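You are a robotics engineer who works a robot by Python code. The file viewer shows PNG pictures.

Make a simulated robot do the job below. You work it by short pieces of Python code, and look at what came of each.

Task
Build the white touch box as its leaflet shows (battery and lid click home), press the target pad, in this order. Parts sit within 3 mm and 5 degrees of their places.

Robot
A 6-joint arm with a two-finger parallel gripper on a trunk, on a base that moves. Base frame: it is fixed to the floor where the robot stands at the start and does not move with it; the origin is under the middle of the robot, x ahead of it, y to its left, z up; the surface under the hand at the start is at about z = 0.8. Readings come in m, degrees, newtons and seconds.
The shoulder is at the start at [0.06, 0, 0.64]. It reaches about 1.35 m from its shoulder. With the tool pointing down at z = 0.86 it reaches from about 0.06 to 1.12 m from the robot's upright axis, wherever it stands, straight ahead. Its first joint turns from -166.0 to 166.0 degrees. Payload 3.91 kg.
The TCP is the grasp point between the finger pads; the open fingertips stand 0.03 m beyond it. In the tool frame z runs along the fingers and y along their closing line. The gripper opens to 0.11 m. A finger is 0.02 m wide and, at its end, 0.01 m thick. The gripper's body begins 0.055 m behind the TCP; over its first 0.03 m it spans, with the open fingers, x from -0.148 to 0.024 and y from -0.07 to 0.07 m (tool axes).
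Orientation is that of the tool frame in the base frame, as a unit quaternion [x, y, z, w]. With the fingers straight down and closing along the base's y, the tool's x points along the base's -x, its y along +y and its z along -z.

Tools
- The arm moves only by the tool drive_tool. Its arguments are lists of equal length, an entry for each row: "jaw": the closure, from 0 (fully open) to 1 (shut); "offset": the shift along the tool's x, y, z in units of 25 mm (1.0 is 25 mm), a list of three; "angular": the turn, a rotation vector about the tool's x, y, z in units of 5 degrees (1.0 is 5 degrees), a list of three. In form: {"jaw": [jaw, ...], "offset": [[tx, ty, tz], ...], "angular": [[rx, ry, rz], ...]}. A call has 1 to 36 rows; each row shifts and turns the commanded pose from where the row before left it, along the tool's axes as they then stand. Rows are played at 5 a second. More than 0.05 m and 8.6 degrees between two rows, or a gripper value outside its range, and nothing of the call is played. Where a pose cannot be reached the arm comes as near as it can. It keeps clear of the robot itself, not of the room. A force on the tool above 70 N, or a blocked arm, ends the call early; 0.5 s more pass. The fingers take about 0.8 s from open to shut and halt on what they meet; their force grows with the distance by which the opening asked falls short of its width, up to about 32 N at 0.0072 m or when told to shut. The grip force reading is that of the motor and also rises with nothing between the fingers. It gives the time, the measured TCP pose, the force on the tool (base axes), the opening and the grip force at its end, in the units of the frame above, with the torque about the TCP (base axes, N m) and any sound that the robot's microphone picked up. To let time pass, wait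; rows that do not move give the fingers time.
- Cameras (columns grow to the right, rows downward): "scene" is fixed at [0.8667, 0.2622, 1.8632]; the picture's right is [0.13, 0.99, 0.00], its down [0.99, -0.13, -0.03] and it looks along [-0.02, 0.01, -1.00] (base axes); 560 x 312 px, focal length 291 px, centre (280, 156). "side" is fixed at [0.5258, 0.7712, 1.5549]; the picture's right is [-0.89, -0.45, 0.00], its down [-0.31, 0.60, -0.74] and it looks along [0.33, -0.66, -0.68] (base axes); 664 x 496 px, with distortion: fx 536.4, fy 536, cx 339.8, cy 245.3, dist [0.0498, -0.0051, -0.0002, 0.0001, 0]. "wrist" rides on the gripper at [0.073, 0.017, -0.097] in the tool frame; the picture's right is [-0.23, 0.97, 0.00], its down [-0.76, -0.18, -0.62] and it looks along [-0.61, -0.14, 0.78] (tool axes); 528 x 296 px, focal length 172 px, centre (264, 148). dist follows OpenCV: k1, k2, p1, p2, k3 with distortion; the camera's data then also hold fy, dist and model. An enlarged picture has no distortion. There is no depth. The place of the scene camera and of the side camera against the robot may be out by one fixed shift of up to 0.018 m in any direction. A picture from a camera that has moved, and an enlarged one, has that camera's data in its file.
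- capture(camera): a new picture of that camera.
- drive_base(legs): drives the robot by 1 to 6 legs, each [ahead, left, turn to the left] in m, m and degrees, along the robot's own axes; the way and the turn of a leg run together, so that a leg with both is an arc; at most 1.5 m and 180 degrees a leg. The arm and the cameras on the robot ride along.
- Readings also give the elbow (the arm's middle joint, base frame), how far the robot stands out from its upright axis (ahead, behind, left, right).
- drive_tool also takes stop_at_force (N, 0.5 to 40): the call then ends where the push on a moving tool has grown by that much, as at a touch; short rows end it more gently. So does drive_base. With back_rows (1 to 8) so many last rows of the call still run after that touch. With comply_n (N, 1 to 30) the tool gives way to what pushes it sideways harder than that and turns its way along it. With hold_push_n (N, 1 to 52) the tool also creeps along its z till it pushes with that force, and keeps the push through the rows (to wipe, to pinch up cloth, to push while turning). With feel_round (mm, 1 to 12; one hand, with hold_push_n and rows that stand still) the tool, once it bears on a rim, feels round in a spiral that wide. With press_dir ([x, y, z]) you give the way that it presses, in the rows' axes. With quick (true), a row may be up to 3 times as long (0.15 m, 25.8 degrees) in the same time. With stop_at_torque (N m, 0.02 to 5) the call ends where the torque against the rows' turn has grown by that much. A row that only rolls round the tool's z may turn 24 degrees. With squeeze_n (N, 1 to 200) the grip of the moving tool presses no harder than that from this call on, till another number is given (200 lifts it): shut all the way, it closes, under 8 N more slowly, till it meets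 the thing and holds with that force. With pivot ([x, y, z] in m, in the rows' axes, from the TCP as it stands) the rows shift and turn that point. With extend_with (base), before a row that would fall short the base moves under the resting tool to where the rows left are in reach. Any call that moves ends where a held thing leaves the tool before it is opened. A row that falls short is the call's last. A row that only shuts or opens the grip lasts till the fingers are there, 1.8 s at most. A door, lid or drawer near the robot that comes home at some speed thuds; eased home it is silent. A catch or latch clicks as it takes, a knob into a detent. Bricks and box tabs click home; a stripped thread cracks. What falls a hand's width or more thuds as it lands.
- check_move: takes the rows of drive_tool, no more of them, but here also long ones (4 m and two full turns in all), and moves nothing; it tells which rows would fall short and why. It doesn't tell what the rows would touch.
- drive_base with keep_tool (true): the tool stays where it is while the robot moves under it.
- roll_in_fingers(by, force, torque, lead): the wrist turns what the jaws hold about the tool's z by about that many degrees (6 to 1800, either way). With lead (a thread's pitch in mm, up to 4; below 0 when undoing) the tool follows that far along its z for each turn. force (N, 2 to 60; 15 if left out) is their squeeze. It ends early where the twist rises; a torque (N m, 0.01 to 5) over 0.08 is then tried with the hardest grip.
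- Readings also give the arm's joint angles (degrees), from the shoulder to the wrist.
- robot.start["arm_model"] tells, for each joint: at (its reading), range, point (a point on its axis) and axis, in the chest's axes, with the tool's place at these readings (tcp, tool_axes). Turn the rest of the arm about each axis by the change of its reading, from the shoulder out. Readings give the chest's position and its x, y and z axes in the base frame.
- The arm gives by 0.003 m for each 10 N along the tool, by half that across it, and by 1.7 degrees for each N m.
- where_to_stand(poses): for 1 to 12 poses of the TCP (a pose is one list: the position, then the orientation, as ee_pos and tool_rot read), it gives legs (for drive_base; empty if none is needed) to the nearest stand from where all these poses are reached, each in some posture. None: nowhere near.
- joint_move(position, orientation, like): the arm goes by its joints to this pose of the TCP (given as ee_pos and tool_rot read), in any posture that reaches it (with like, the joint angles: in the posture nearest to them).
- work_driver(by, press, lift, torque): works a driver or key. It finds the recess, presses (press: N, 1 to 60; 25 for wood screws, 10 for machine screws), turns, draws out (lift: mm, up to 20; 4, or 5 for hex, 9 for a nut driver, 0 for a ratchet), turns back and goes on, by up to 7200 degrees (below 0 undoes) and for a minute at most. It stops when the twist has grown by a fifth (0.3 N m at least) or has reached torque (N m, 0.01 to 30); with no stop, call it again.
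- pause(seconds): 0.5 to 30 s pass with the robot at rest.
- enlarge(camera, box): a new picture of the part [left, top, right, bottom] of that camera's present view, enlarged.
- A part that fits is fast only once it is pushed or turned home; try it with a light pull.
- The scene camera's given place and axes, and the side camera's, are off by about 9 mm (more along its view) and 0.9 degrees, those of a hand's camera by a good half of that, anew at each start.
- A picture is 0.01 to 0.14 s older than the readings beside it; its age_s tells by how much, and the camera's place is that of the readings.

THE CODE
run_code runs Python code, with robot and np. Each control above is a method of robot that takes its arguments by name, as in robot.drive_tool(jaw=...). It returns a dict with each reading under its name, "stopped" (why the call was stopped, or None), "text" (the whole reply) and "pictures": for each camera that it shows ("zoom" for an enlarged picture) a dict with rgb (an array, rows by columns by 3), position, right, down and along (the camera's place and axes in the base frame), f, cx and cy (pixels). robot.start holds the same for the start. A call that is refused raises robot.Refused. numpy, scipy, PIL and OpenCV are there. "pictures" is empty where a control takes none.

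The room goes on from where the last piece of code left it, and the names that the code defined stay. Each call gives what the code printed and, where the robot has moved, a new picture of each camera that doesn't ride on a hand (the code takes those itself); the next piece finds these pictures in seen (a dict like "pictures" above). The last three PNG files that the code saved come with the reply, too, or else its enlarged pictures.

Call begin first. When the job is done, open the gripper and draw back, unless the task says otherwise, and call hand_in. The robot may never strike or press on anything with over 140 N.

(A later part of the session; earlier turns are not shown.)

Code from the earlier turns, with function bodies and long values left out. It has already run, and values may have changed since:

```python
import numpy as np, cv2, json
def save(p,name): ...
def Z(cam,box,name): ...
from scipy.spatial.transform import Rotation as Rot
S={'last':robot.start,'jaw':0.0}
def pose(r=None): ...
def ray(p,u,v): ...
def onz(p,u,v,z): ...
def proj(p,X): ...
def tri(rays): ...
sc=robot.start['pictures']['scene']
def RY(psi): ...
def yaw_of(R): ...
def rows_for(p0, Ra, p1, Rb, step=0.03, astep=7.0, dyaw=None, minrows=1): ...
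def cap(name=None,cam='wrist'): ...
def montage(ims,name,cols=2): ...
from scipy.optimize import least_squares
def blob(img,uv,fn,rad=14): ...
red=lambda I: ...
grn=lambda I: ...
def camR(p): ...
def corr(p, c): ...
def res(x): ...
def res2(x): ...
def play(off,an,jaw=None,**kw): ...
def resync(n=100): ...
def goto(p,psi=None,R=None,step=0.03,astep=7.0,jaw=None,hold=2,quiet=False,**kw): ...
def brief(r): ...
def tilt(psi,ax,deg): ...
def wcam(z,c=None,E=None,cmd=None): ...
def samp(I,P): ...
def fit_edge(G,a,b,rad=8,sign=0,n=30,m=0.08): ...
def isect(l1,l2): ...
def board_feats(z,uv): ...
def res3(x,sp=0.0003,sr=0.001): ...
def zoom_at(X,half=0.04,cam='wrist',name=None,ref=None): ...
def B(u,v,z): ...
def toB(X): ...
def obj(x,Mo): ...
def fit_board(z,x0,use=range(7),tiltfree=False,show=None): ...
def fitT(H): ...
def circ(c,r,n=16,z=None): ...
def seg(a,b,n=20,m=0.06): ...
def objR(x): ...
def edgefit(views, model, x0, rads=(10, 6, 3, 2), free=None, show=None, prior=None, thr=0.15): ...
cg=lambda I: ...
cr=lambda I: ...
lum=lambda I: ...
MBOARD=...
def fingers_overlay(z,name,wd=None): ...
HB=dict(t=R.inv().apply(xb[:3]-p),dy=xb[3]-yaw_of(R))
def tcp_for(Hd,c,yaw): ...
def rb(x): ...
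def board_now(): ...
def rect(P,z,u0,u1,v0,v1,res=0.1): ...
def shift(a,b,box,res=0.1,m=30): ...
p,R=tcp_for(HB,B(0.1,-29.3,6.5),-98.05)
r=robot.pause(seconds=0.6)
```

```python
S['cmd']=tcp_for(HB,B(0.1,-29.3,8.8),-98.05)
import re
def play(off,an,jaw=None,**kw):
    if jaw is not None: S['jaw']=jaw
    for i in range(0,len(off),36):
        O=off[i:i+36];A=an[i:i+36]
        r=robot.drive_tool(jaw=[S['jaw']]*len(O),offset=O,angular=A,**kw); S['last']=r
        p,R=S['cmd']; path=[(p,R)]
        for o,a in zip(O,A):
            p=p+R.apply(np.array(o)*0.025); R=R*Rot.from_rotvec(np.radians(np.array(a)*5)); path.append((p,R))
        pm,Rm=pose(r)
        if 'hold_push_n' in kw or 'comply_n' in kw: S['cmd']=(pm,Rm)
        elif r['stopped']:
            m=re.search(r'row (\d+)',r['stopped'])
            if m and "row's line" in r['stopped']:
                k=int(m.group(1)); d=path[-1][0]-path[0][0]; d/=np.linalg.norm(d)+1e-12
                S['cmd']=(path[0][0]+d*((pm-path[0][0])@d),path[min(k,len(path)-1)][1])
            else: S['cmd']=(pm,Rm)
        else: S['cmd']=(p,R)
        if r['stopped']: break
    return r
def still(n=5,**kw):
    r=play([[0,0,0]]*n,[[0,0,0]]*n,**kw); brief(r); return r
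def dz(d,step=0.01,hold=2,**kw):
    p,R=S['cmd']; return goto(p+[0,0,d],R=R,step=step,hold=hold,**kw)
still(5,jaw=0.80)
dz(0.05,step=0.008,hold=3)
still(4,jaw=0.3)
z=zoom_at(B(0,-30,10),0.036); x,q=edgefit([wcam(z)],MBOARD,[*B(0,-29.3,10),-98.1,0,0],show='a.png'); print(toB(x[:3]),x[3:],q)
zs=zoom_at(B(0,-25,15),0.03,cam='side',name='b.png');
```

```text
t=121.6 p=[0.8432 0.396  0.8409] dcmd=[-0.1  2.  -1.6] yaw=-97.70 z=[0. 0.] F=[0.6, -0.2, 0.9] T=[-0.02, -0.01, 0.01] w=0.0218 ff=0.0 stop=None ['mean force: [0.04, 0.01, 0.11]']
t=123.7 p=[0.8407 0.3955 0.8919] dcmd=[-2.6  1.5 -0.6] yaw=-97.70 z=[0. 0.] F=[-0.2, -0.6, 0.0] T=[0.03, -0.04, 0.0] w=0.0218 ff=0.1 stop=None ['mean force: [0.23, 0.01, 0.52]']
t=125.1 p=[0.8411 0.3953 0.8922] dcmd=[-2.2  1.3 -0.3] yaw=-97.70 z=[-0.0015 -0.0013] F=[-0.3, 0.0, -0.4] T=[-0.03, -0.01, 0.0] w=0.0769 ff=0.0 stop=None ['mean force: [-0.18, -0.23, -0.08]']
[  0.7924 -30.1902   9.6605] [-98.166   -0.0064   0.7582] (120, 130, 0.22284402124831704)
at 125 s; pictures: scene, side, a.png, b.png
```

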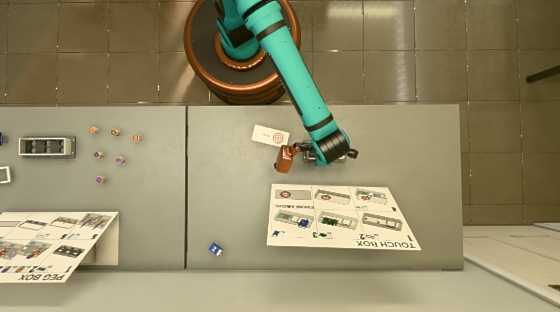

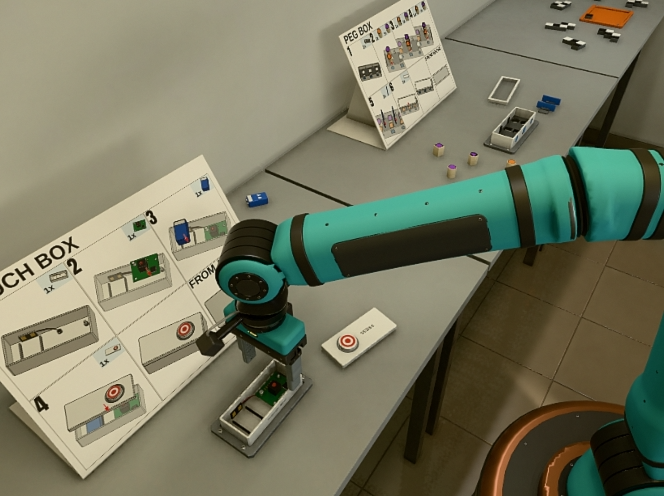

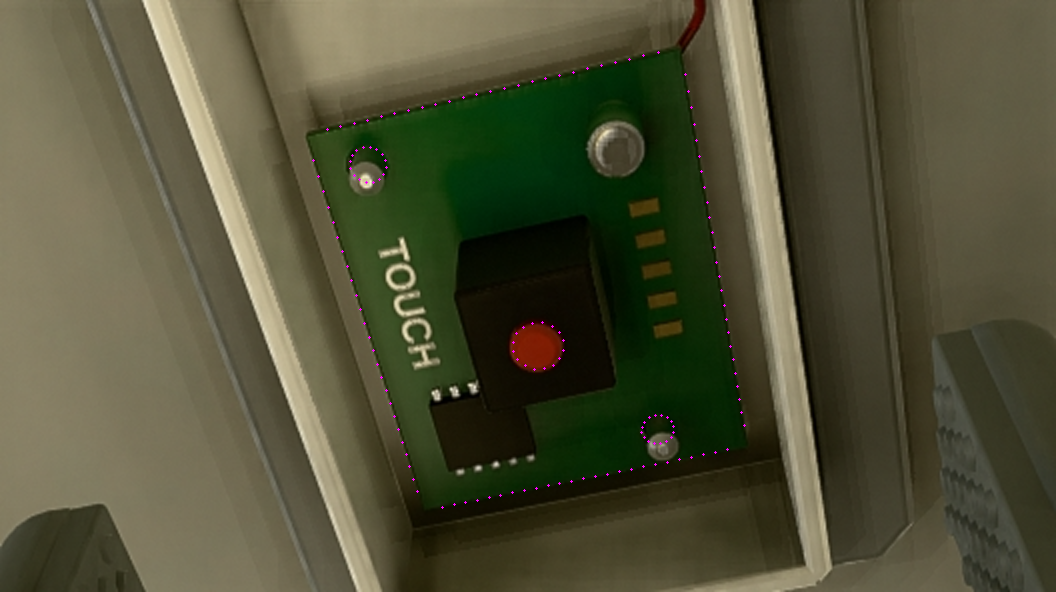

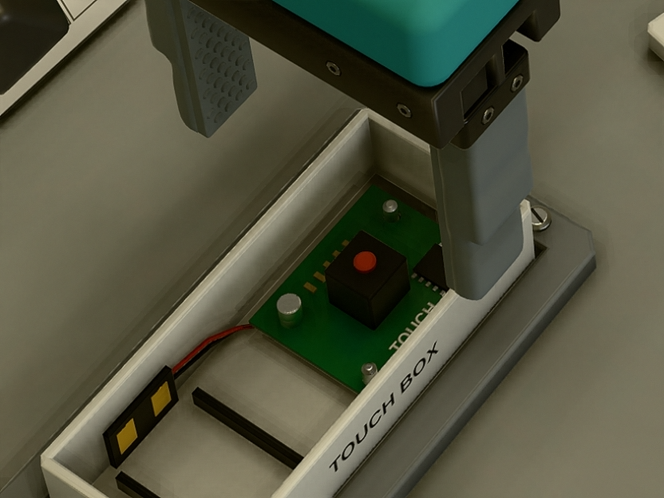

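```python
a=Z('scene',[420,190,560,290],'a.png')
b=Z('scene',[150,225,270,300],'b.png')
c=Z('side',[200,20,420,230],'c.png')
print(onz(sc,216,249,0.81), onz(sc,216,270,0.8), onz(sc,205,128,0.802), onz(sc,324.5,151,0.831))
```

```text
[ 1.1414 -0.0018  0.81  ] [ 1.2188 -0.0141  0.8   ] [0.7027 0.0128 0.802 ] [0.8452 0.4298 0.831 ]
at 125 s; pictures: a.png, b.png, c.png
```

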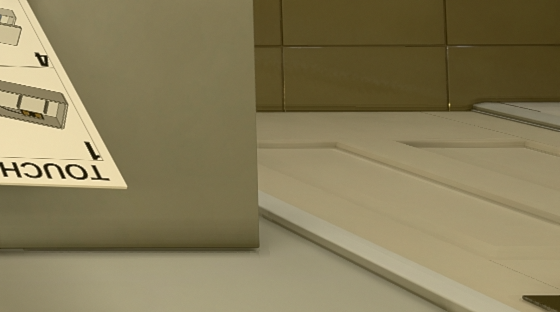

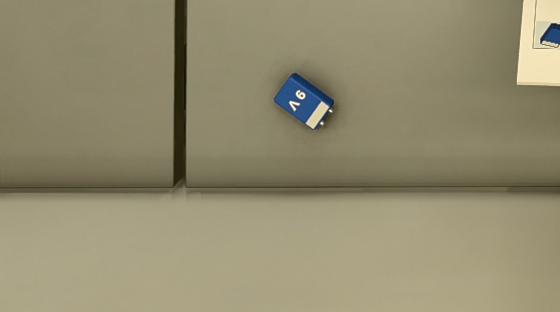

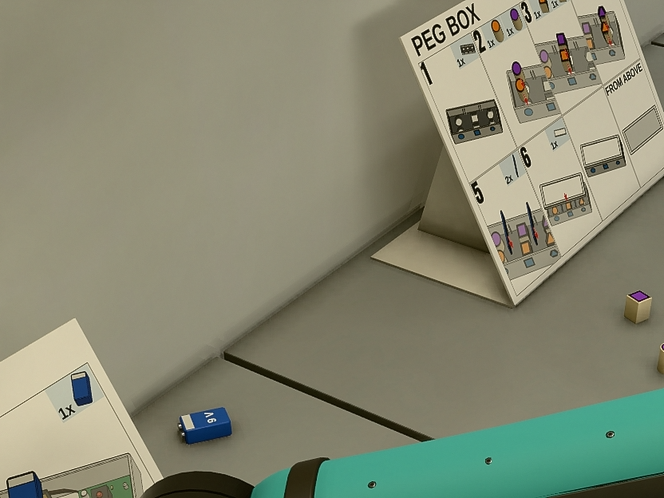

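```python
n_=np.array([np.cos(np.radians(-8.2)),np.sin(np.radians(-8.2)),0])
for nm,X in [('floor line',onz(a,300,111,0)),('floor line',onz(a,460,111,0)),('floor line3',onz(a,475,104,0)),('table edge',onz(a,200,247,0.8)),('table edge',onz(b,300,187,0.8)),('wall?',onz(b,300,193,0.8)),('bat',onz(b,304,101,0.817))]: print(nm,X,X@n_)
p,R=S['cmd']
h1=zoom_at(p+[0,0,0.12],0.13,cam='scene',name='a.png')
h2=zoom_at(p+[0,0,0.12],0.16,cam='side',name='b.png')
print(p,R.as_matrix())
```

```text
floor line [1.431  1.4639 0.    ] 1.2075400357363464
floor line [1.4754 1.7901 0.    ] 1.2050395782632966
floor line3 [1.4655 1.823  0.    ] 1.1905220190200765
table edge [1.3286 0.8084 0.8   ] 1.1997103891139222
table edge [ 1.2181 -0.0183  0.8   ] 1.2082109684483469
wall? [ 1.2232 -0.019   0.8   ] 1.2133809567739713
bat [ 1.1404 -0.0011  0.817 ] 1.1289297144299604
[0.8433 0.394  0.8925] [[ 0.1337  0.991   0.    ]
 [ 0.991  -0.1337  0.    ]
 [ 0.      0.     -1.    ]]
at 125 s; pictures: a.png, b.png
```

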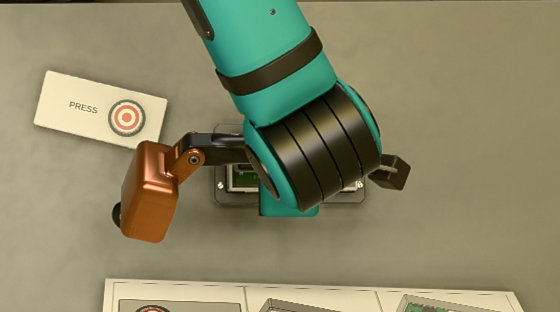

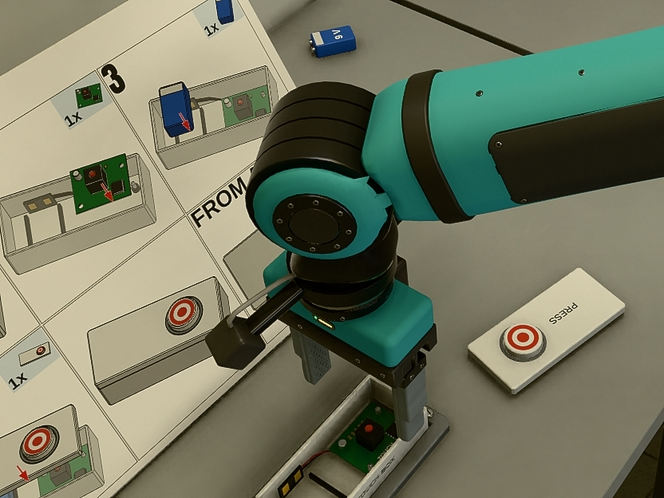

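```python
off_sc=np.array([0.0,-0.011,0])
pts={}
for nm,uv,zz in [('cam1',(411,167),1.005),('cam2',(403,191),1.005),('cam3',(395,154),1.02),('cop1',(111,215),0.97),('cop2',(122,236),1.0),('cop3',(160,243),1.03),('cop4',(140,142),1.02),('body1',(260,216),0.99),('body2',(317,214),0.99),('drum1',(305,211),1.10),('drum2',(379,168),1.10)]:
    X=onz(h1,*uv,zz)+off_sc; pts[nm]=R.inv().apply(X-p); print(nm,pts[nm])
print(robot.start['arm_model']['point'][5],robot.start['arm_model']['tcp'])
```

```text
cam1 [ 0.0985  0.0092 -0.1125]
cam2 [ 0.0916  0.0294 -0.1125]
cam3 [ 0.0812 -0.0009 -0.1275]
cop1 [-0.154   0.0497 -0.0775]
cop2 [-0.1442  0.0671 -0.1075]
cop3 [-0.1132  0.072  -0.1375]
cop4 [-0.1293 -0.0109 -0.1275]
body1 [-0.0266  0.0504 -0.0975]
body2 [ 0.0221  0.0488 -0.0975]
drum1 [-0.0071  0.0457 -0.2075]
drum2 [ 0.0484  0.0136 -0.2075]
[0.5636, -0.2054, 0.6496] [0.5647, -0.2059, 0.4447]
at 125 s; pictures: none, as the robot has not moved
```

```python
goto([0.80,0.36,0.96],psi=-98,hold=0)
goto([0.85,0.0,0.96],psi=-125,hold=0,jaw=0.55)
Xa=np.array([1.140,-0.013,0.81])
AV=[]
for p,R in [([1.07,-0.03,0.91],tilt(-131,'y',15)),([1.10,-0.03,0.885],tilt(-131,'y',15)),([1.08,-0.0,0.885],tilt(-100,'y',10))]:
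    goto(p,R=R,hold=3,step=0.025); AV.append(zoom_at(Xa,0.035))
montage(AV,'a.png')
```

```text
t=126.3 p=[0.7987 0.3609 0.96  ] dcmd=[-1.3  0.9  0. ] yaw=-97.70 z=[-0.0013  0.0015] F=[0.3, 0.1, -0.4] T=[0.01, 0.0, -0.01] w=0.0769 ff=0.0 stop=None []
t=130.2 p=[ 0.8521 -0.0008  0.9581] dcmd=[ 2.1 -0.8 -1.9] yaw=-125.23 z=[-0.0001  0.0045] F=[-0.1, -0.2, -0.6] T=[-0.02, 0.02, -0.01] w=0.0498 ff=0.0 stop=None []
t=132.9 p=[ 1.0688 -0.0303  0.9092] dcmd=[-1.2 -0.3 -0.8] yaw=-130.92 z=[0.1675 0.1964] F=[-0.3, 0.0, 0.3] T=[-0.01, 0.01, 0.02] w=0.0498 ff=0.1 stop=None ['mean force: [0.27, 0.09, 0.2]']
t=134.0 p=[ 1.0997 -0.0302  0.8826] dcmd=[-0.3 -0.2 -2.4] yaw=-130.92 z=[0.1675 0.1964] F=[0.0, -0.8, 0.2] T=[-0.01, 0.01, -0.01] w=0.0498 ff=0.0 stop=None ['mean force: [0.46, 0.06, -0.14]']
t=135.9 p=[1.0788 0.0011 0.8847] dcmd=[-1.2  1.1 -0.3] yaw=-99.84 z=[0.0334 0.1739] F=[0.1, -0.3, -0.7] T=[-0.01, -0.02, -0.02] w=0.0498 ff=0.1 stop=None ['mean force: [-0.08, 0.2, -0.19]']
at 136 s; pictures: scene, side, a.png
```

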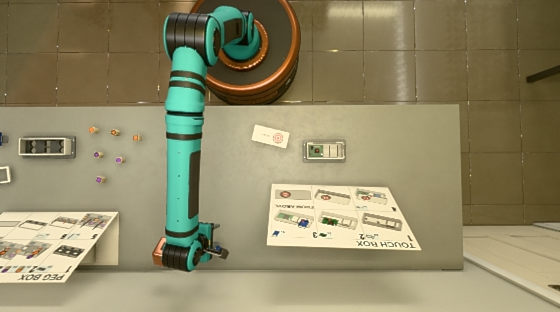

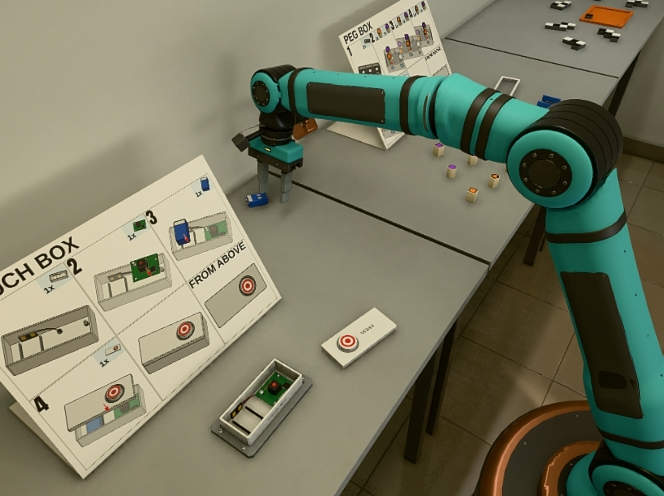

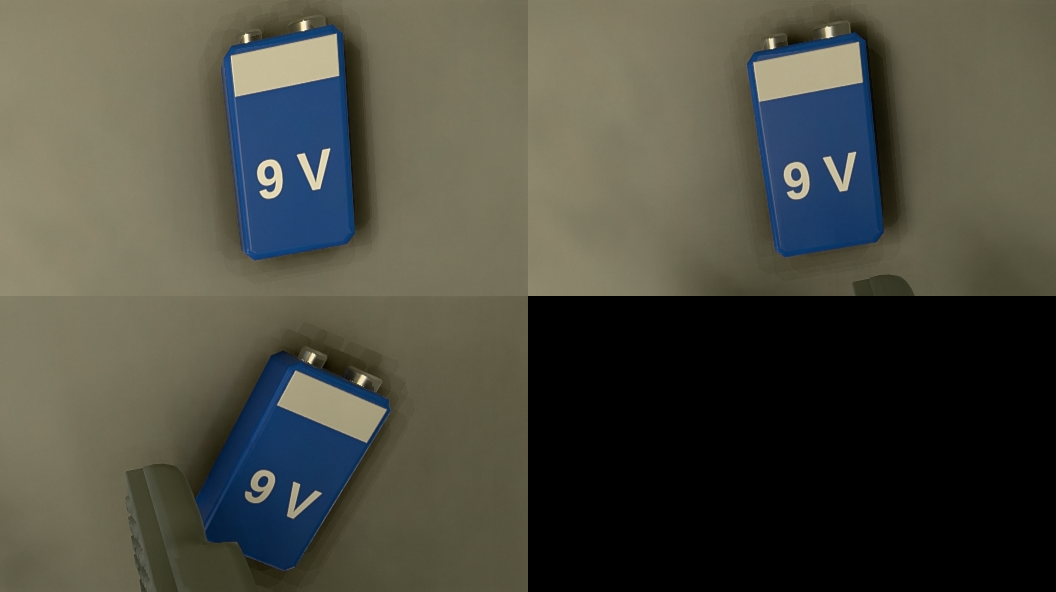

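```python
FA={'b1':{0:(231,56),1:(753.5,62.5),2:(296,370)},'b2':{0:(336.5,34),1:(859,41),2:(386.5,409)},'b3':{0:(339,75.5),1:(863,82),2:(367.5,442.5)},'b4':{0:(235.5,96.5),1:(759,101.5),2:(277,404.5)},
'Vtip':{0:(319,189),1:(845,191),2:(296,518)},'t1':{0:(249,36),1:(774,41),2:(314,356)},'t2':{0:(309,23),1:(833,29),2:(364,378)}}
XA={}
for n,d in FA.items():
    X,e_=tri([ray(wcam(AV[k]),q[0]-(k%2)*528,q[1]-(k//2)*296) for k,q in d.items()]); XA[n]=X; print(n,X,np.round(np.array(e_)*1000,1))
def rectW(P,c,yaw,z,hu,hv,res=0.1):
    us=np.arange(-hu,hu,res)+res/2;vs=np.arange(hv,-hv,-res)-res/2; U,V=np.meshgrid(us,vs)
    X=np.array([c[0],c[1],z])+Rot.from_euler('z',yaw,degrees=True).apply(np.stack([U.ravel(),V.ravel(),np.zeros(U.size)],1)/1000)
    uv=proj(P,X).reshape(*U.shape,2).astype(np.float32)-0.5
    return cv2.remap(P['rgb'],uv[...,0],uv[...,1],cv2.INTER_CUBIC)
d=XA['b2']-XA['b1']+XA['b3']-XA['b4']; ya=np.degrees(np.arctan2(d[1],d[0]))-90; print(ya)
cband=np.mean([XA[k] for k in ('b1','b2','b3','b4')],0); ca=cband-0.017*np.array([np.cos(np.radians(ya)),np.sin(np.radians(ya)),0]); print(ca)
montage([rectW(wcam(v),ca,ya,0.817,30,20) for v in AV],'a.png')
```

```text
b1 [1.1485 0.005  0.8211] [0.3 0.6 0.6]
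b2 [ 1.1649 -0.0107  0.8207] [0.3 0.8 0.8]
b3 [ 1.1593 -0.0163  0.8213] [0.4 0.7 0.6]
b4 [ 1.143  -0.0007  0.8211] [0.2 0.6 0.6]
Vtip [ 1.1399 -0.0274  0.8227] [0.4 0.4 0.2]
t1 [1.1546 0.0044 0.8137] [0.4 0.7 0.8]
t2 [ 1.1642 -0.0047  0.8131] [0.5 0.7 1. ]
-133.819546737802
[1.1657 0.0066 0.821 ]
at 136 s; pictures: a.png
```

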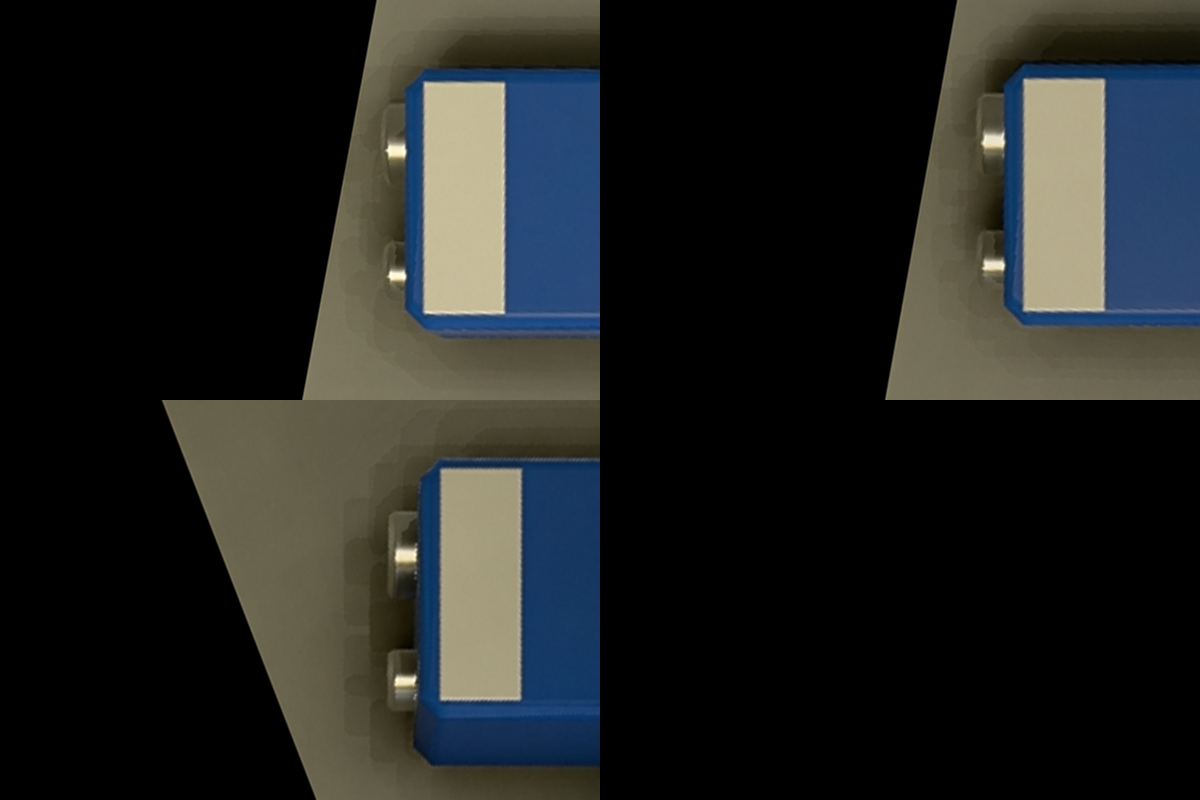

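```python
ya=46.2; ca=cband-0.017*np.array([np.cos(np.radians(ya)),np.sin(np.radians(ya)),0]); print(ca)
Rg=tilt(ya-180,'y',15)
def tip_to_tcp(tip,R): return np.array(tip)-R.apply([0,0,0.03])
pg=tip_to_tcp([ca[0],ca[1],0.845],Rg)
for nm,q in list(pts.items())+[('body',[0.024,0.07,-0.055]),('body',[0.024,0.07,-0.1])]:
    X=pg+Rg.apply(q); print(nm,X,round(1.208-X@n_,3))
goto([1.09,-0.03,0.885],R=Rg,hold=0)
goto(pg,R=Rg,hold=3,step=0.008,stop_at_force=4)
z=zoom_at([ca[0],ca[1],0.815],0.035); AV.append(z)
montage([z['rgb'],rectW(wcam(z),ca,ya,0.818,30,20)],'a.png')
zoom_at(pg+[0,0,0.05],0.13,cam='side',name='b.png');
zoom_at(pg+[0,0,0.05],0.13,cam='scene',name='c.png');
```

```text
[ 1.1422 -0.018   0.821 ]
cam1 [1.1891 0.0177 1.0081] 0.034
cam2 [ 1.1991 -0.001   1.0064] 0.021
cam3 [1.1676 0.0099 1.0181] 0.054
cop1 [ 1.0558 -0.1798  0.909 ] 0.137
cop2 [ 1.0695 -0.1907  0.9405] 0.122
cop3 [ 1.0884 -0.1779  0.9775] 0.105
cop4 [ 1.0197 -0.13    0.9637] 0.18
body1 [ 1.1379 -0.0952  0.9613] 0.068
body2 [ 1.1693 -0.0601  0.9739] 0.042
drum1 [ 1.1278 -0.0989  1.0726] 0.078
drum2 [ 1.1418 -0.038   1.0869] 0.072
body [ 1.1935 -0.0655  0.9333] 0.017
body [ 1.1854 -0.074   0.9768] 0.024
t=137.6 p=[ 1.0909 -0.0312  0.8838] dcmd=[ 0.9 -1.2 -1.2] yaw=-134.06 z=[0.1801 0.1949] F=[-1.2, 0.3, 0.4] T=[0.02, 0.03, -0.05] w=0.0498 ff=0.1 stop=None []
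t=140.3 p=[ 1.1349 -0.0246  0.8721] dcmd=[-1.9 -1.  -1.9] yaw=-134.06 z=[0.1801 0.1949] F=[0.9, 0.3, -0.8] T=[0.0, 0.0, 0.0] w=0.0498 ff=0.1 stop=None ['mean force: [-0.04, -0.01, -0.44]']
at 140 s; pictures: scene, side, a.png, b.png, c.png
```

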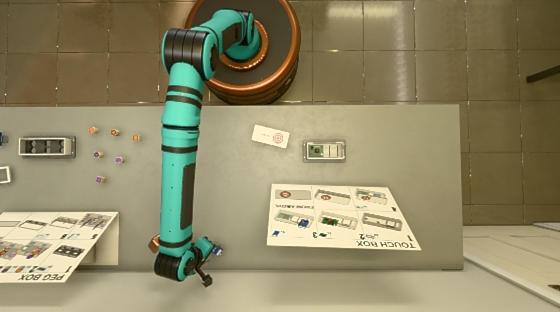

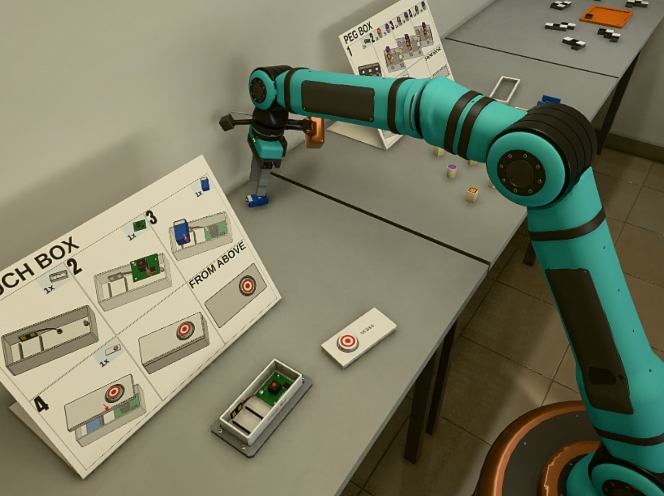

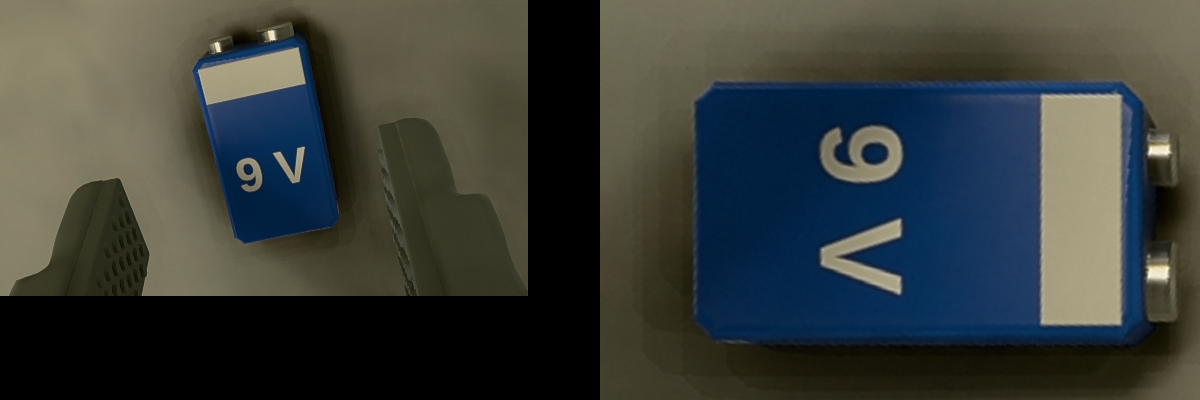

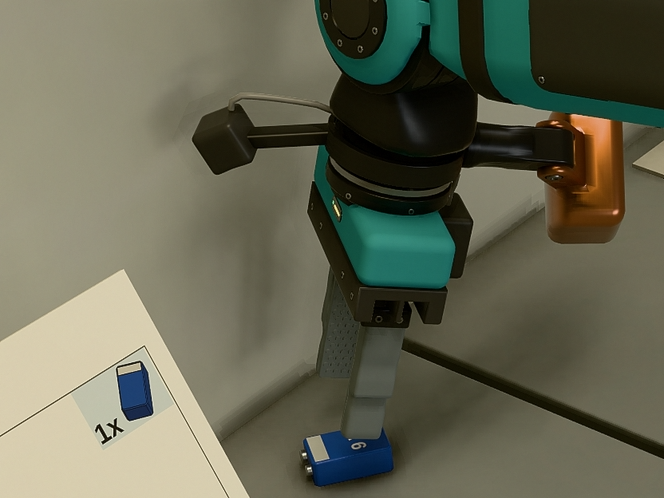

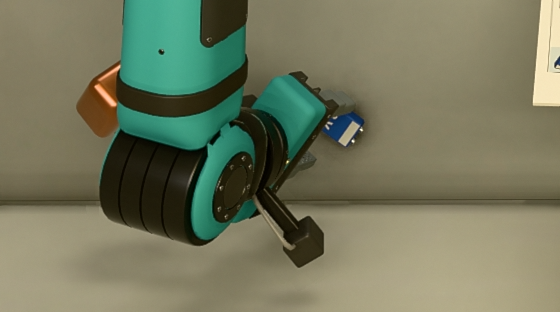

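```python
Ra_=Rot.from_euler('z',ya,degrees=True); cg_=ca+Ra_.apply([0.0,-0.0013,0])
goto(tip_to_tcp([cg_[0],cg_[1],0.83],Rg),R=Rg,hold=0,step=0.008,stop_at_force=4)
r=goto(tip_to_tcp([cg_[0],cg_[1],0.8085],Rg),R=Rg,hold=3,step=0.004,stop_at_force=4)
z=zoom_at([ca[0],ca[1],0.815],0.035,name='a.png')
if not r['stopped']:
    still(9,jaw=1.0,squeeze_n=25)
    S['pick']=S['cmd']
    dz(0.03,step=0.008,hold=2)
    z=zoom_at([ca[0],ca[1],0.845],0.035,name='b.png')
    zoom_at([ca[0],ca[1],0.845],0.06,cam='side',name='c.png');
```

```text
t=141.5 p=[ 1.1361 -0.0254  0.8581] dcmd=[-1.6 -0.9 -0.9] yaw=-134.06 z=[0.1801 0.1949] F=[0.5, 0.4, -0.5] T=[-0.01, 0.02, 0.02] w=0.0498 ff=0.1 stop=None []
t=143.5 p=[ 1.1374 -0.0233  0.8362] dcmd=[-0.3  1.2 -1.3] yaw=-134.06 z=[0.1801 0.1949] F=[-0.9, -0.2, 0.2] T=[0.01, 0.0, -0.01] w=0.0498 ff=0.0 stop=None ['mean force: [-0.02, -0.68, 0.01]']
t=146.3 p=[ 1.1378 -0.0232  0.8367] dcmd=[ 0.1  1.3 -0.8] yaw=-133.81 z=[0.1784 0.1882] F=[-0.3, 0.1, -0.3] T=[0.02, -0.01, -0.03] w=0.0248 ff=22.6 stop=None ['mean force: [-0.12, 0.06, 0.03]']
t=147.6 p=[ 1.1354 -0.0246  0.8661] dcmd=[-2.3 -0.1 -1.4] yaw=-133.81 z=[0.1784 0.1882] F=[-0.1, -1.0, -0.2] T=[0.02, 0.01, 0.01] w=0.0248 ff=22.1 stop=None ['mean force: [-0.06, -0.49, -0.49]']
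at 148 s; pictures: scene, side, a.png, b.png, c.png
```

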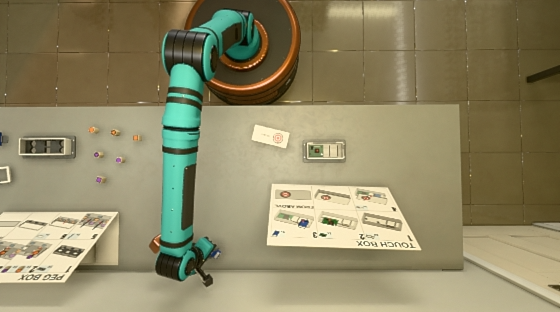

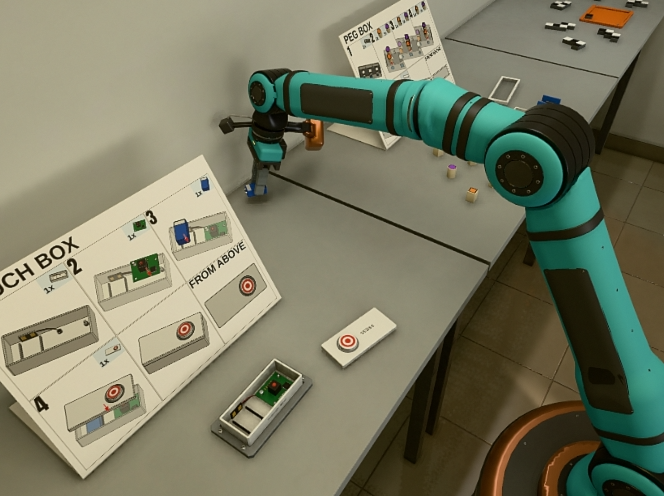

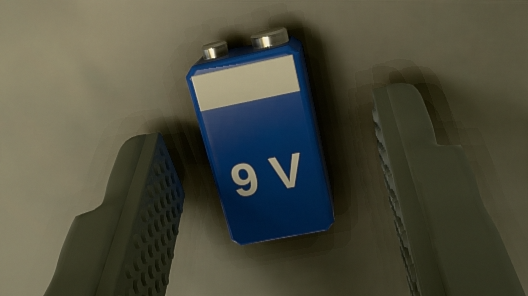

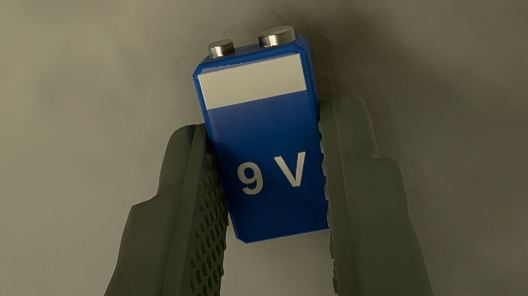

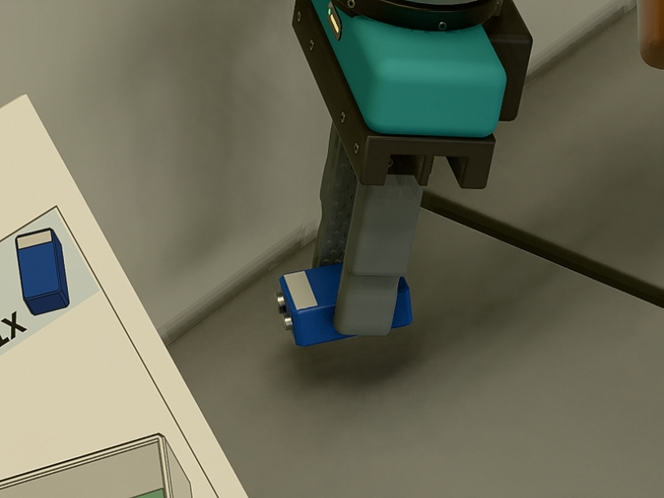

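```python
pk=S['pick'][0]
goto([1.05,-0.03,0.89],R=Rg,hold=0,step=0.02)
goto([0.82,0.04,0.89],R=Rg,hold=1,step=0.03)
goto([0.82,0.04,pk[2]+0.008],R=Rg,hold=2,step=0.012)
r=goto([0.82,0.04,pk[2]-0.005],R=Rg,hold=2,step=0.001,stop_at_force=2.5)
print(S['cmd'][0],pk)
zoom_at([0.825,0.045,0.81],0.05,cam='side',name='c.png');
```

```text
t=149.2 p=[ 1.0515 -0.0304  0.8884] dcmd=[ 1.5 -0.4 -1.6] yaw=-133.81 z=[0.1784 0.1882] F=[0.3, 0.3, -0.5] T=[0.01, 0.0, -0.01] w=0.0248 ff=22.9 stop=None []
t=151.5 p=[0.8198 0.0386 0.8877] dcmd=[-0.2 -1.4 -2.3] yaw=-133.81 z=[0.1784 0.1882] F=[0.5, -0.2, -0.7] T=[0.01, 0.02, -0.01] w=0.0248 ff=22.1 stop=None []
t=152.8 p=[0.8192 0.0398 0.8438] dcmd=[-0.8 -0.2 -1.7] yaw=-133.81 z=[0.1784 0.1882] F=[0.2, 0.5, -0.4] T=[0.06, -0.01, -0.01] w=0.0248 ff=22.1 stop=None ['mean force: [0.62, 0.17, -0.69]']
t=155.4 p=[0.8191 0.0391 0.8366] dcmd=[-0.9 -0.9 -0. ] yaw=-133.81 z=[0.1784 0.1882] F=[0.3, -0.2, 1.5] T=[0.03, 0.03, -0.05] w=0.0248 ff=22.5 stop=stopped in row 11: the force on the tool changed by as much as was asked; the commanded pose now lies on the row's line, as far along as the tool got ["stopped in row 11: the force on the tool changed by as much as was asked; the commanded pose now lies on the row's line, as far along as the tool got"]
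[0.82   0.04   0.8366] [ 1.1377 -0.0245  0.8375]
at 155 s; pictures: scene, side, c.png
```

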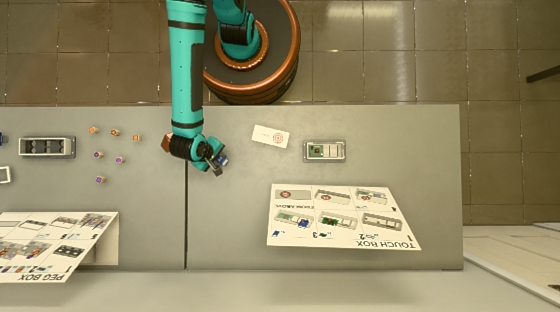

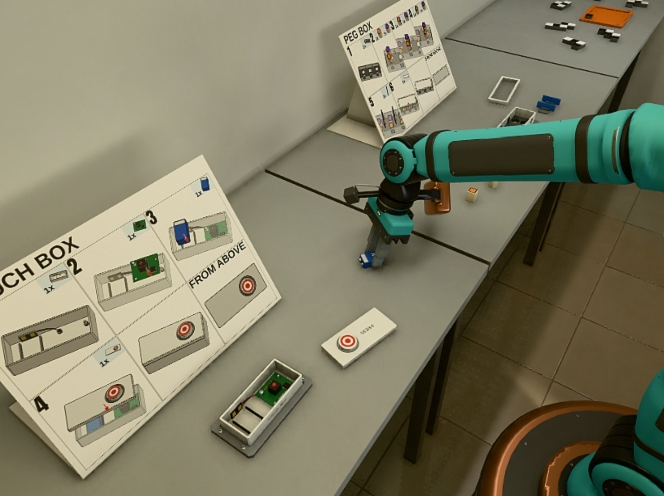

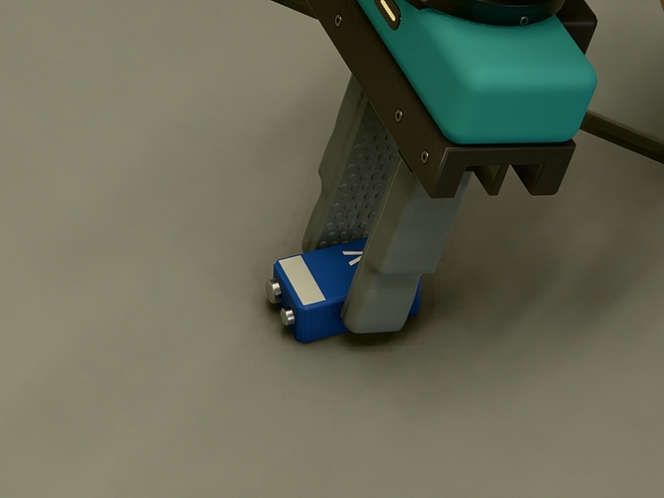

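```python
still(5,jaw=0.55)
dz(0.06,step=0.015,hold=0)
cb2=np.array([0.82,0.04,0])+Rg.apply([0,0,0.03])*[1,1,0]+Ra_.apply([0.002,0,0])+[0,0,0.8175]
AV2=[]
for psi in (-134,-60,30,120):
    goto([cb2[0],cb2[1],0.885],psi=psi,hold=3,jaw=0.0); AV2.append(zoom_at(cb2-[0,0,0.005],0.028))
montage(AV2,'a.png')
goto([0.80,0.3,0.93],psi=150,hold=0)
XV3=[]
for p,psi in [(B(-30,33,85),171.8),(B(-15,75,85),81.8),(B(25,33,85),-8.2),(B(15,-10,85),-98.2)]:
    goto(p,psi=psi,hold=3); XV3.append(zoom_at(B(0,33,14),0.028 if psi in (171.8,-8.2) else 0.02))
montage(XV3,'b.png')
```

```text
t=156.8 p=[0.819  0.0388 0.8364] dcmd=[-1.  -1.2 -0.2] yaw=-133.81 z=[0.1784 0.1882] F=[0.7, 0.2, 0.1] T=[-0.03, -0.02, 0.03] w=0.0490 ff=0.0 stop=None ['mean force: [0.02, 0.33, 0.26]']
t=158.3 p=[0.8211 0.0396 0.8954] dcmd=[ 1.1 -0.4 -1.2] yaw=-133.81 z=[0.1784 0.1882] F=[-0.2, -0.2, 0.2] T=[0.0, 0.02, 0.0] w=0.0490 ff=0.1 stop=None []
t=159.6 p=[0.8256 0.0474 0.8843] dcmd=[-1.2  0.4 -0.7] yaw=-133.84 z=[ 0.0034 -0.0029] F=[-0.4, 0.2, -0.1] T=[0.0, 0.02, 0.01] w=0.1098 ff=0.0 stop=None ['mean force: [-0.13, 0.17, 0.25]']
t=162.5 p=[0.8268 0.0483 0.8846] dcmd=[ 0.   1.3 -0.4] yaw=-59.90 z=[0.0055 0.0015] F=[0.5, 0.5, -0.3] T=[0.02, 0.02, 0.01] w=0.1098 ff=0.0 stop=None ['mean force: [0.03, 0.12, 0.06]']
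t=165.8 p=[0.8273 0.0473 0.8828] dcmd=[ 0.5  0.3 -2.2] yaw=30.02 z=[-0.0016  0.0058] F=[-0.2, 0.7, 0.0] T=[0.01, 0.01, -0.02] w=0.1098 ff=0.0 stop=None ['mean force: [0.05, -0.16, 0.11]']
t=169.1 p=[0.8263 0.0462 0.8843] dcmd=[-0.5 -0.8 -0.7] yaw=120.10 z=[0.0003 0.0045] F=[-0.1, 1.1, 1.1] T=[0.02, -0.03, -0.02] w=0.1098 ff=0.0 stop=None ['mean force: [-0.12, -0.21, 0.2]']
t=171.6 p=[0.7986 0.3014 0.9306] dcmd=[-1.4  1.4  0.6] yaw=149.87 z=[0.0049 0.0028] F=[0.4, 0.3, -0.3] T=[0.01, 0.01, 0.03] w=0.1098 ff=0.0 stop=None []
t=174.2 p=[0.8208 0.457  0.8853] dcmd=[-0.8 -0.1  0.3] yaw=171.62 z=[ 0. -0.] F=[-1.2, -0.4, -0.5] T=[0.01, 0.0, 0.02] w=0.1098 ff=0.2 stop=None ['mean force: [0.21, 0.32, -0.05]']
t=177.5 p=[0.8432 0.497  0.8847] dcmd=[ 0.7  0.5 -0.3] yaw=81.81 z=[0.0015 0.0013] F=[-0.2, 1.1, -0.6] T=[0.0, -0.01, 0.0] w=0.1098 ff=0.0 stop=None ['mean force: [-0.09, 0.01, 0.29]']
t=180.9 p=[0.8764 0.4487 0.8861] dcmd=[ 0.3 -0.5  1.1] yaw=-8.02 z=[-0.0037  0.0043] F=[-0.1, 0.5, 0.3] T=[0.02, 0.02, -0.01] w=0.1098 ff=0.1 stop=None ['mean force: [-0.13, -0.05, 0.19]']
t=184.3 p=[0.8622 0.4076 0.8861] dcmd=[ 2.2 -0.5  1.1] yaw=-98.35 z=[0.0058 0.0024] F=[-0.2, -0.5, 0.5] T=[0.0, 0.02, 0.04] w=0.1098 ff=0.0 stop=None ['mean force: [0.26, 0.04, -0.03]']
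at 184 s; pictures: scene, side, a.png, b.png
```

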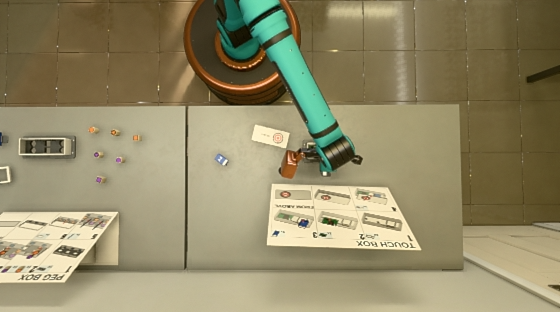

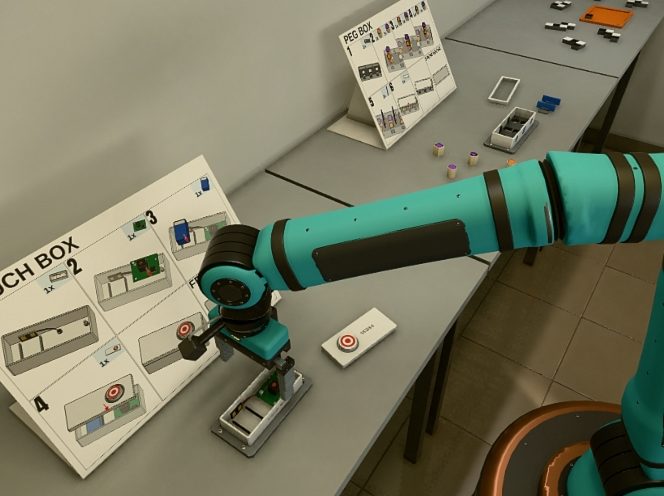

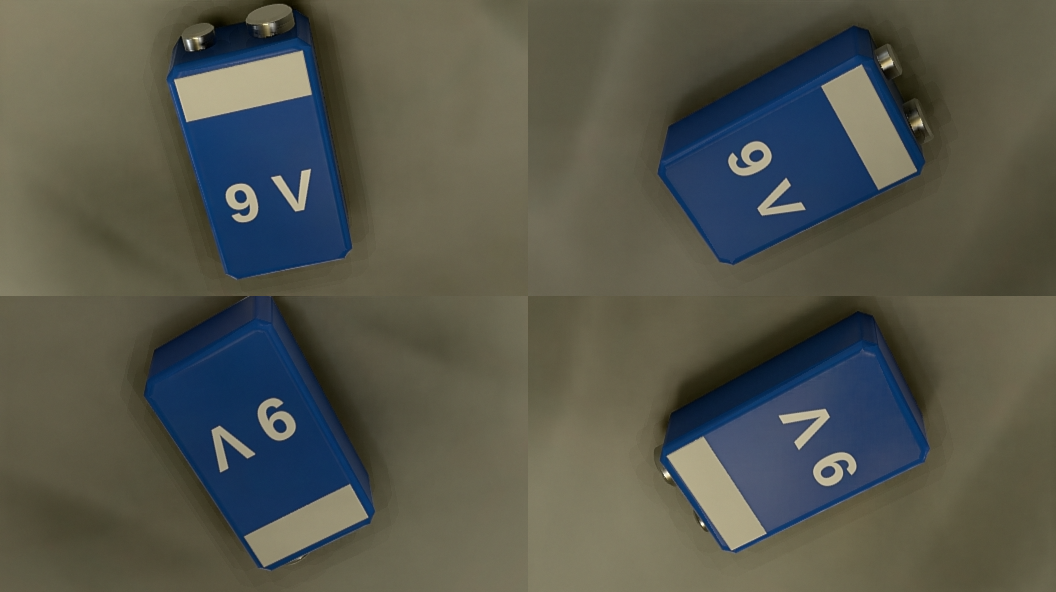

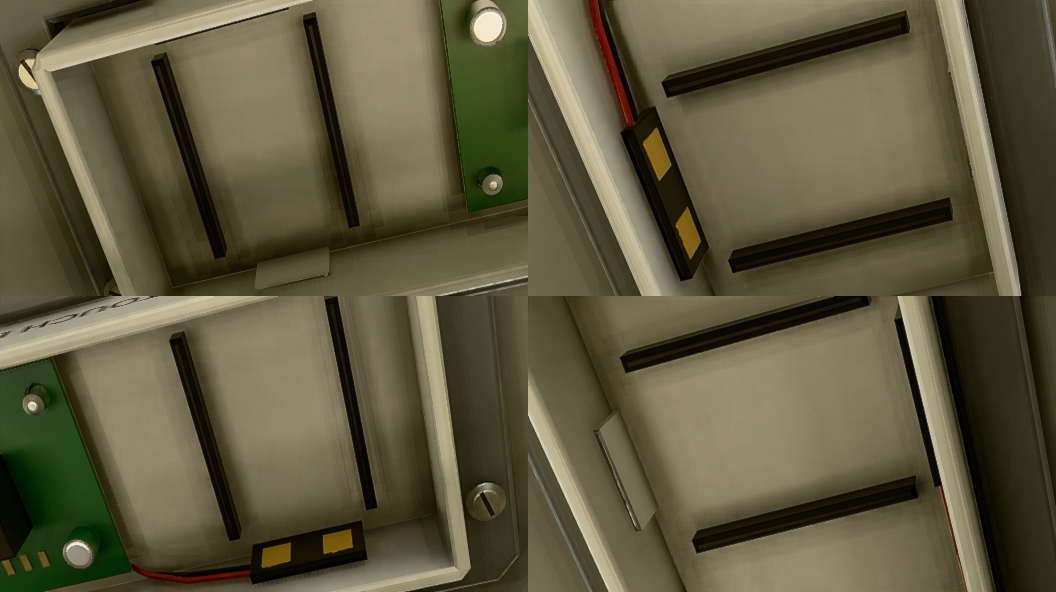

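```python
def bundle(views,FF,cols=2,sp=0.0007,verbose=True,fmt=None):
    names=list(FF); ob=[(k,j,np.array(q,float)-[(k%cols)*528,(k//cols)*296]) for j,n in enumerate(names) for k,q in FF[n].items()]
    X0=np.array([tri([ray(wcam(views[k]),*q) for k,jj,q in ob if jj==j])[0] for j in range(len(names))]); N=X0.size
    def f(x):
        X=x[:N].reshape(-1,3);E=x[N:].reshape(-1,3);P=[wcam(v,E=np.r_[E[k],0,0,0]) for k,v in enumerate(views)]
        return np.concatenate([(proj(P[k],X[j])-q)/0.8 for k,j,q in ob]+[E.ravel()/sp])
    s=least_squares(f,np.r_[X0.ravel(),np.zeros(3*len(views))],x_scale=1e-3,loss='soft_l1')
    X=s.x[:N].reshape(-1,3);E=s.x[N:].reshape(-1,3)
    if verbose:
        for j,n in enumerate(names): print(n,np.round(fmt(X[j]),1) if fmt else X[j],np.round([np.linalg.norm(s.fun[2*i:2*i+2]) for i,o in enumerate(ob) if o[1]==j],1))
        print(E*1000)
    return dict(zip(names,X)),E
FB={'r1b':{0:(310,19),1:(665,92),2:(236,540),3:(917,493)},'r1f':{0:(353,226),1:(908,27),2:(175,341),3:(698,547)},
'r2b':{0:(156.5,62),1:(732,267),2:(372,508)},'r2f':{0:(220,258),1:(952,214),3:(625,367)},
'tab_top+':{0:(256,289),3:(595,431)},'tab_top-':{0:(329,275),3:(637,530)},'tab_bot+':{0:(256,262),3:(616,411)},'tab_bot-':{0:(329,247),3:(657,513)},
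'pl_top-':{1:(631,131),2:(252,576)},'pl_top+':{1:(691,277),2:(366,551)},'pl_bot-':{1:(654,107),2:(252,545)},'pl_bot+':{1:(708,246),2:(361,521)},
'pinB':{0:(492,185),2:(32.5,406)}}
XBay,E3=bundle(XV3,FB,fmt=toB)
FA2={'b1':{0:(174.5,79.5),1:(863,65),2:(368.5,517),3:(736,551)},'b2':{0:(303,50.5),1:(917.5,171),2:(266,568),3:(666,455)},'b3':{0:(312,94),1:(878.5,190),2:(244,537),3:(704.5,436.5)},'b4':{0:(187,122.5),1:(822,86),2:(350,484.5),3:(766,533)},'Vtip':{0:(301,210),1:(758,211),2:(215,428),3:(828,412)}}
XA2,EA=bundle(AV2,FA2)
d=XA2['b1']-XA2['b2']+XA2['b4']-XA2['b3']; ya2=np.degrees(np.arctan2(d[1],d[0]))-90
cband=np.mean([XA2[k] for k in ('b1','b2','b3','b4')],0); print(ya2,cband,np.linalg.norm(d)/2,np.linalg.norm(XA2['b1']-XA2['b4']))
ca2=cband-0.0163*np.array([np.cos(np.radians(ya2)),np.sin(np.radians(ya2)),0])
montage([rectW(wcam(v,E=np.r_[EA[k],0,0,0]),ca2,ya2,cband[2],30,20) for k,v in enumerate(AV2)],'a.png')
montage([rect(wcam(v,E=np.r_[E3[k],0,0,0]),18,-32,32,10,66) for k,v in enumerate(XV3)],'b.png')
```

```text
r1b [18.  20.9  9.8] [1.7 0.5 1.  0.1]
r1f [-21.1  20.7   9.7] [0.5 2.9 1.1 1.9]
r2b [17.5 49.6 10.1] [1.2 1.6 0.3]
r2f [-21.6  49.4   9.6] [0.6 0.4 0.6]
tab_top+ [-27.8  42.8  15.5] [1.2 0.7]
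tab_top- [-27.7  27.3  16.1] [0.8 0.6]
tab_bot+ [-27.2  43.2   4.4] [4.6 1.1]
tab_bot- [-26.6  26.8   5.8] [3.2 1.2]
pl_top- [22.8 23.6 18.3] [0.3 0.3]
pl_top+ [22.5 47.  18.4] [0.6 0.7]
pl_bot- [22.1 23.2  4.8] [0.8 1.2]
pl_bot+ [22.3 46.8  3.8] [0.2 0.3]
pinB [-17.4  -7.5  14.7] [0.1 0.1]
[[-0.9172  0.3693  0.6929]
 [ 0.2101 -0.2522 -0.3637]
 [-0.2286 -0.5464  0.0868]
 [ 0.9948  0.391  -0.2748]]
b1 [0.8323 0.0688 0.8195] [0.5 2.2 0.8 4.4]
b2 [0.8487 0.053  0.8195] [0.6 0.4 2.4 1.7]
b3 [0.8431 0.0473 0.8195] [0.6 0.3 0.4 0.5]
b4 [0.8269 0.0631 0.8194] [1.3 0.7 0.7 1.2]
Vtip [0.8232 0.0364 0.8194] [0.7 2.6 1.3 0.5]
[[ 0.4665 -0.2474 -0.0509]
 [-0.2246  0.2555  0.05  ]
 [ 0.2397 -0.2888 -0.0819]
 [-0.4895  0.2803  0.0828]]
45.89341079625282 [0.8377 0.058  0.8195] 0.02271946338897042 0.007800905117938282
at 184 s; pictures: a.png, b.png
```

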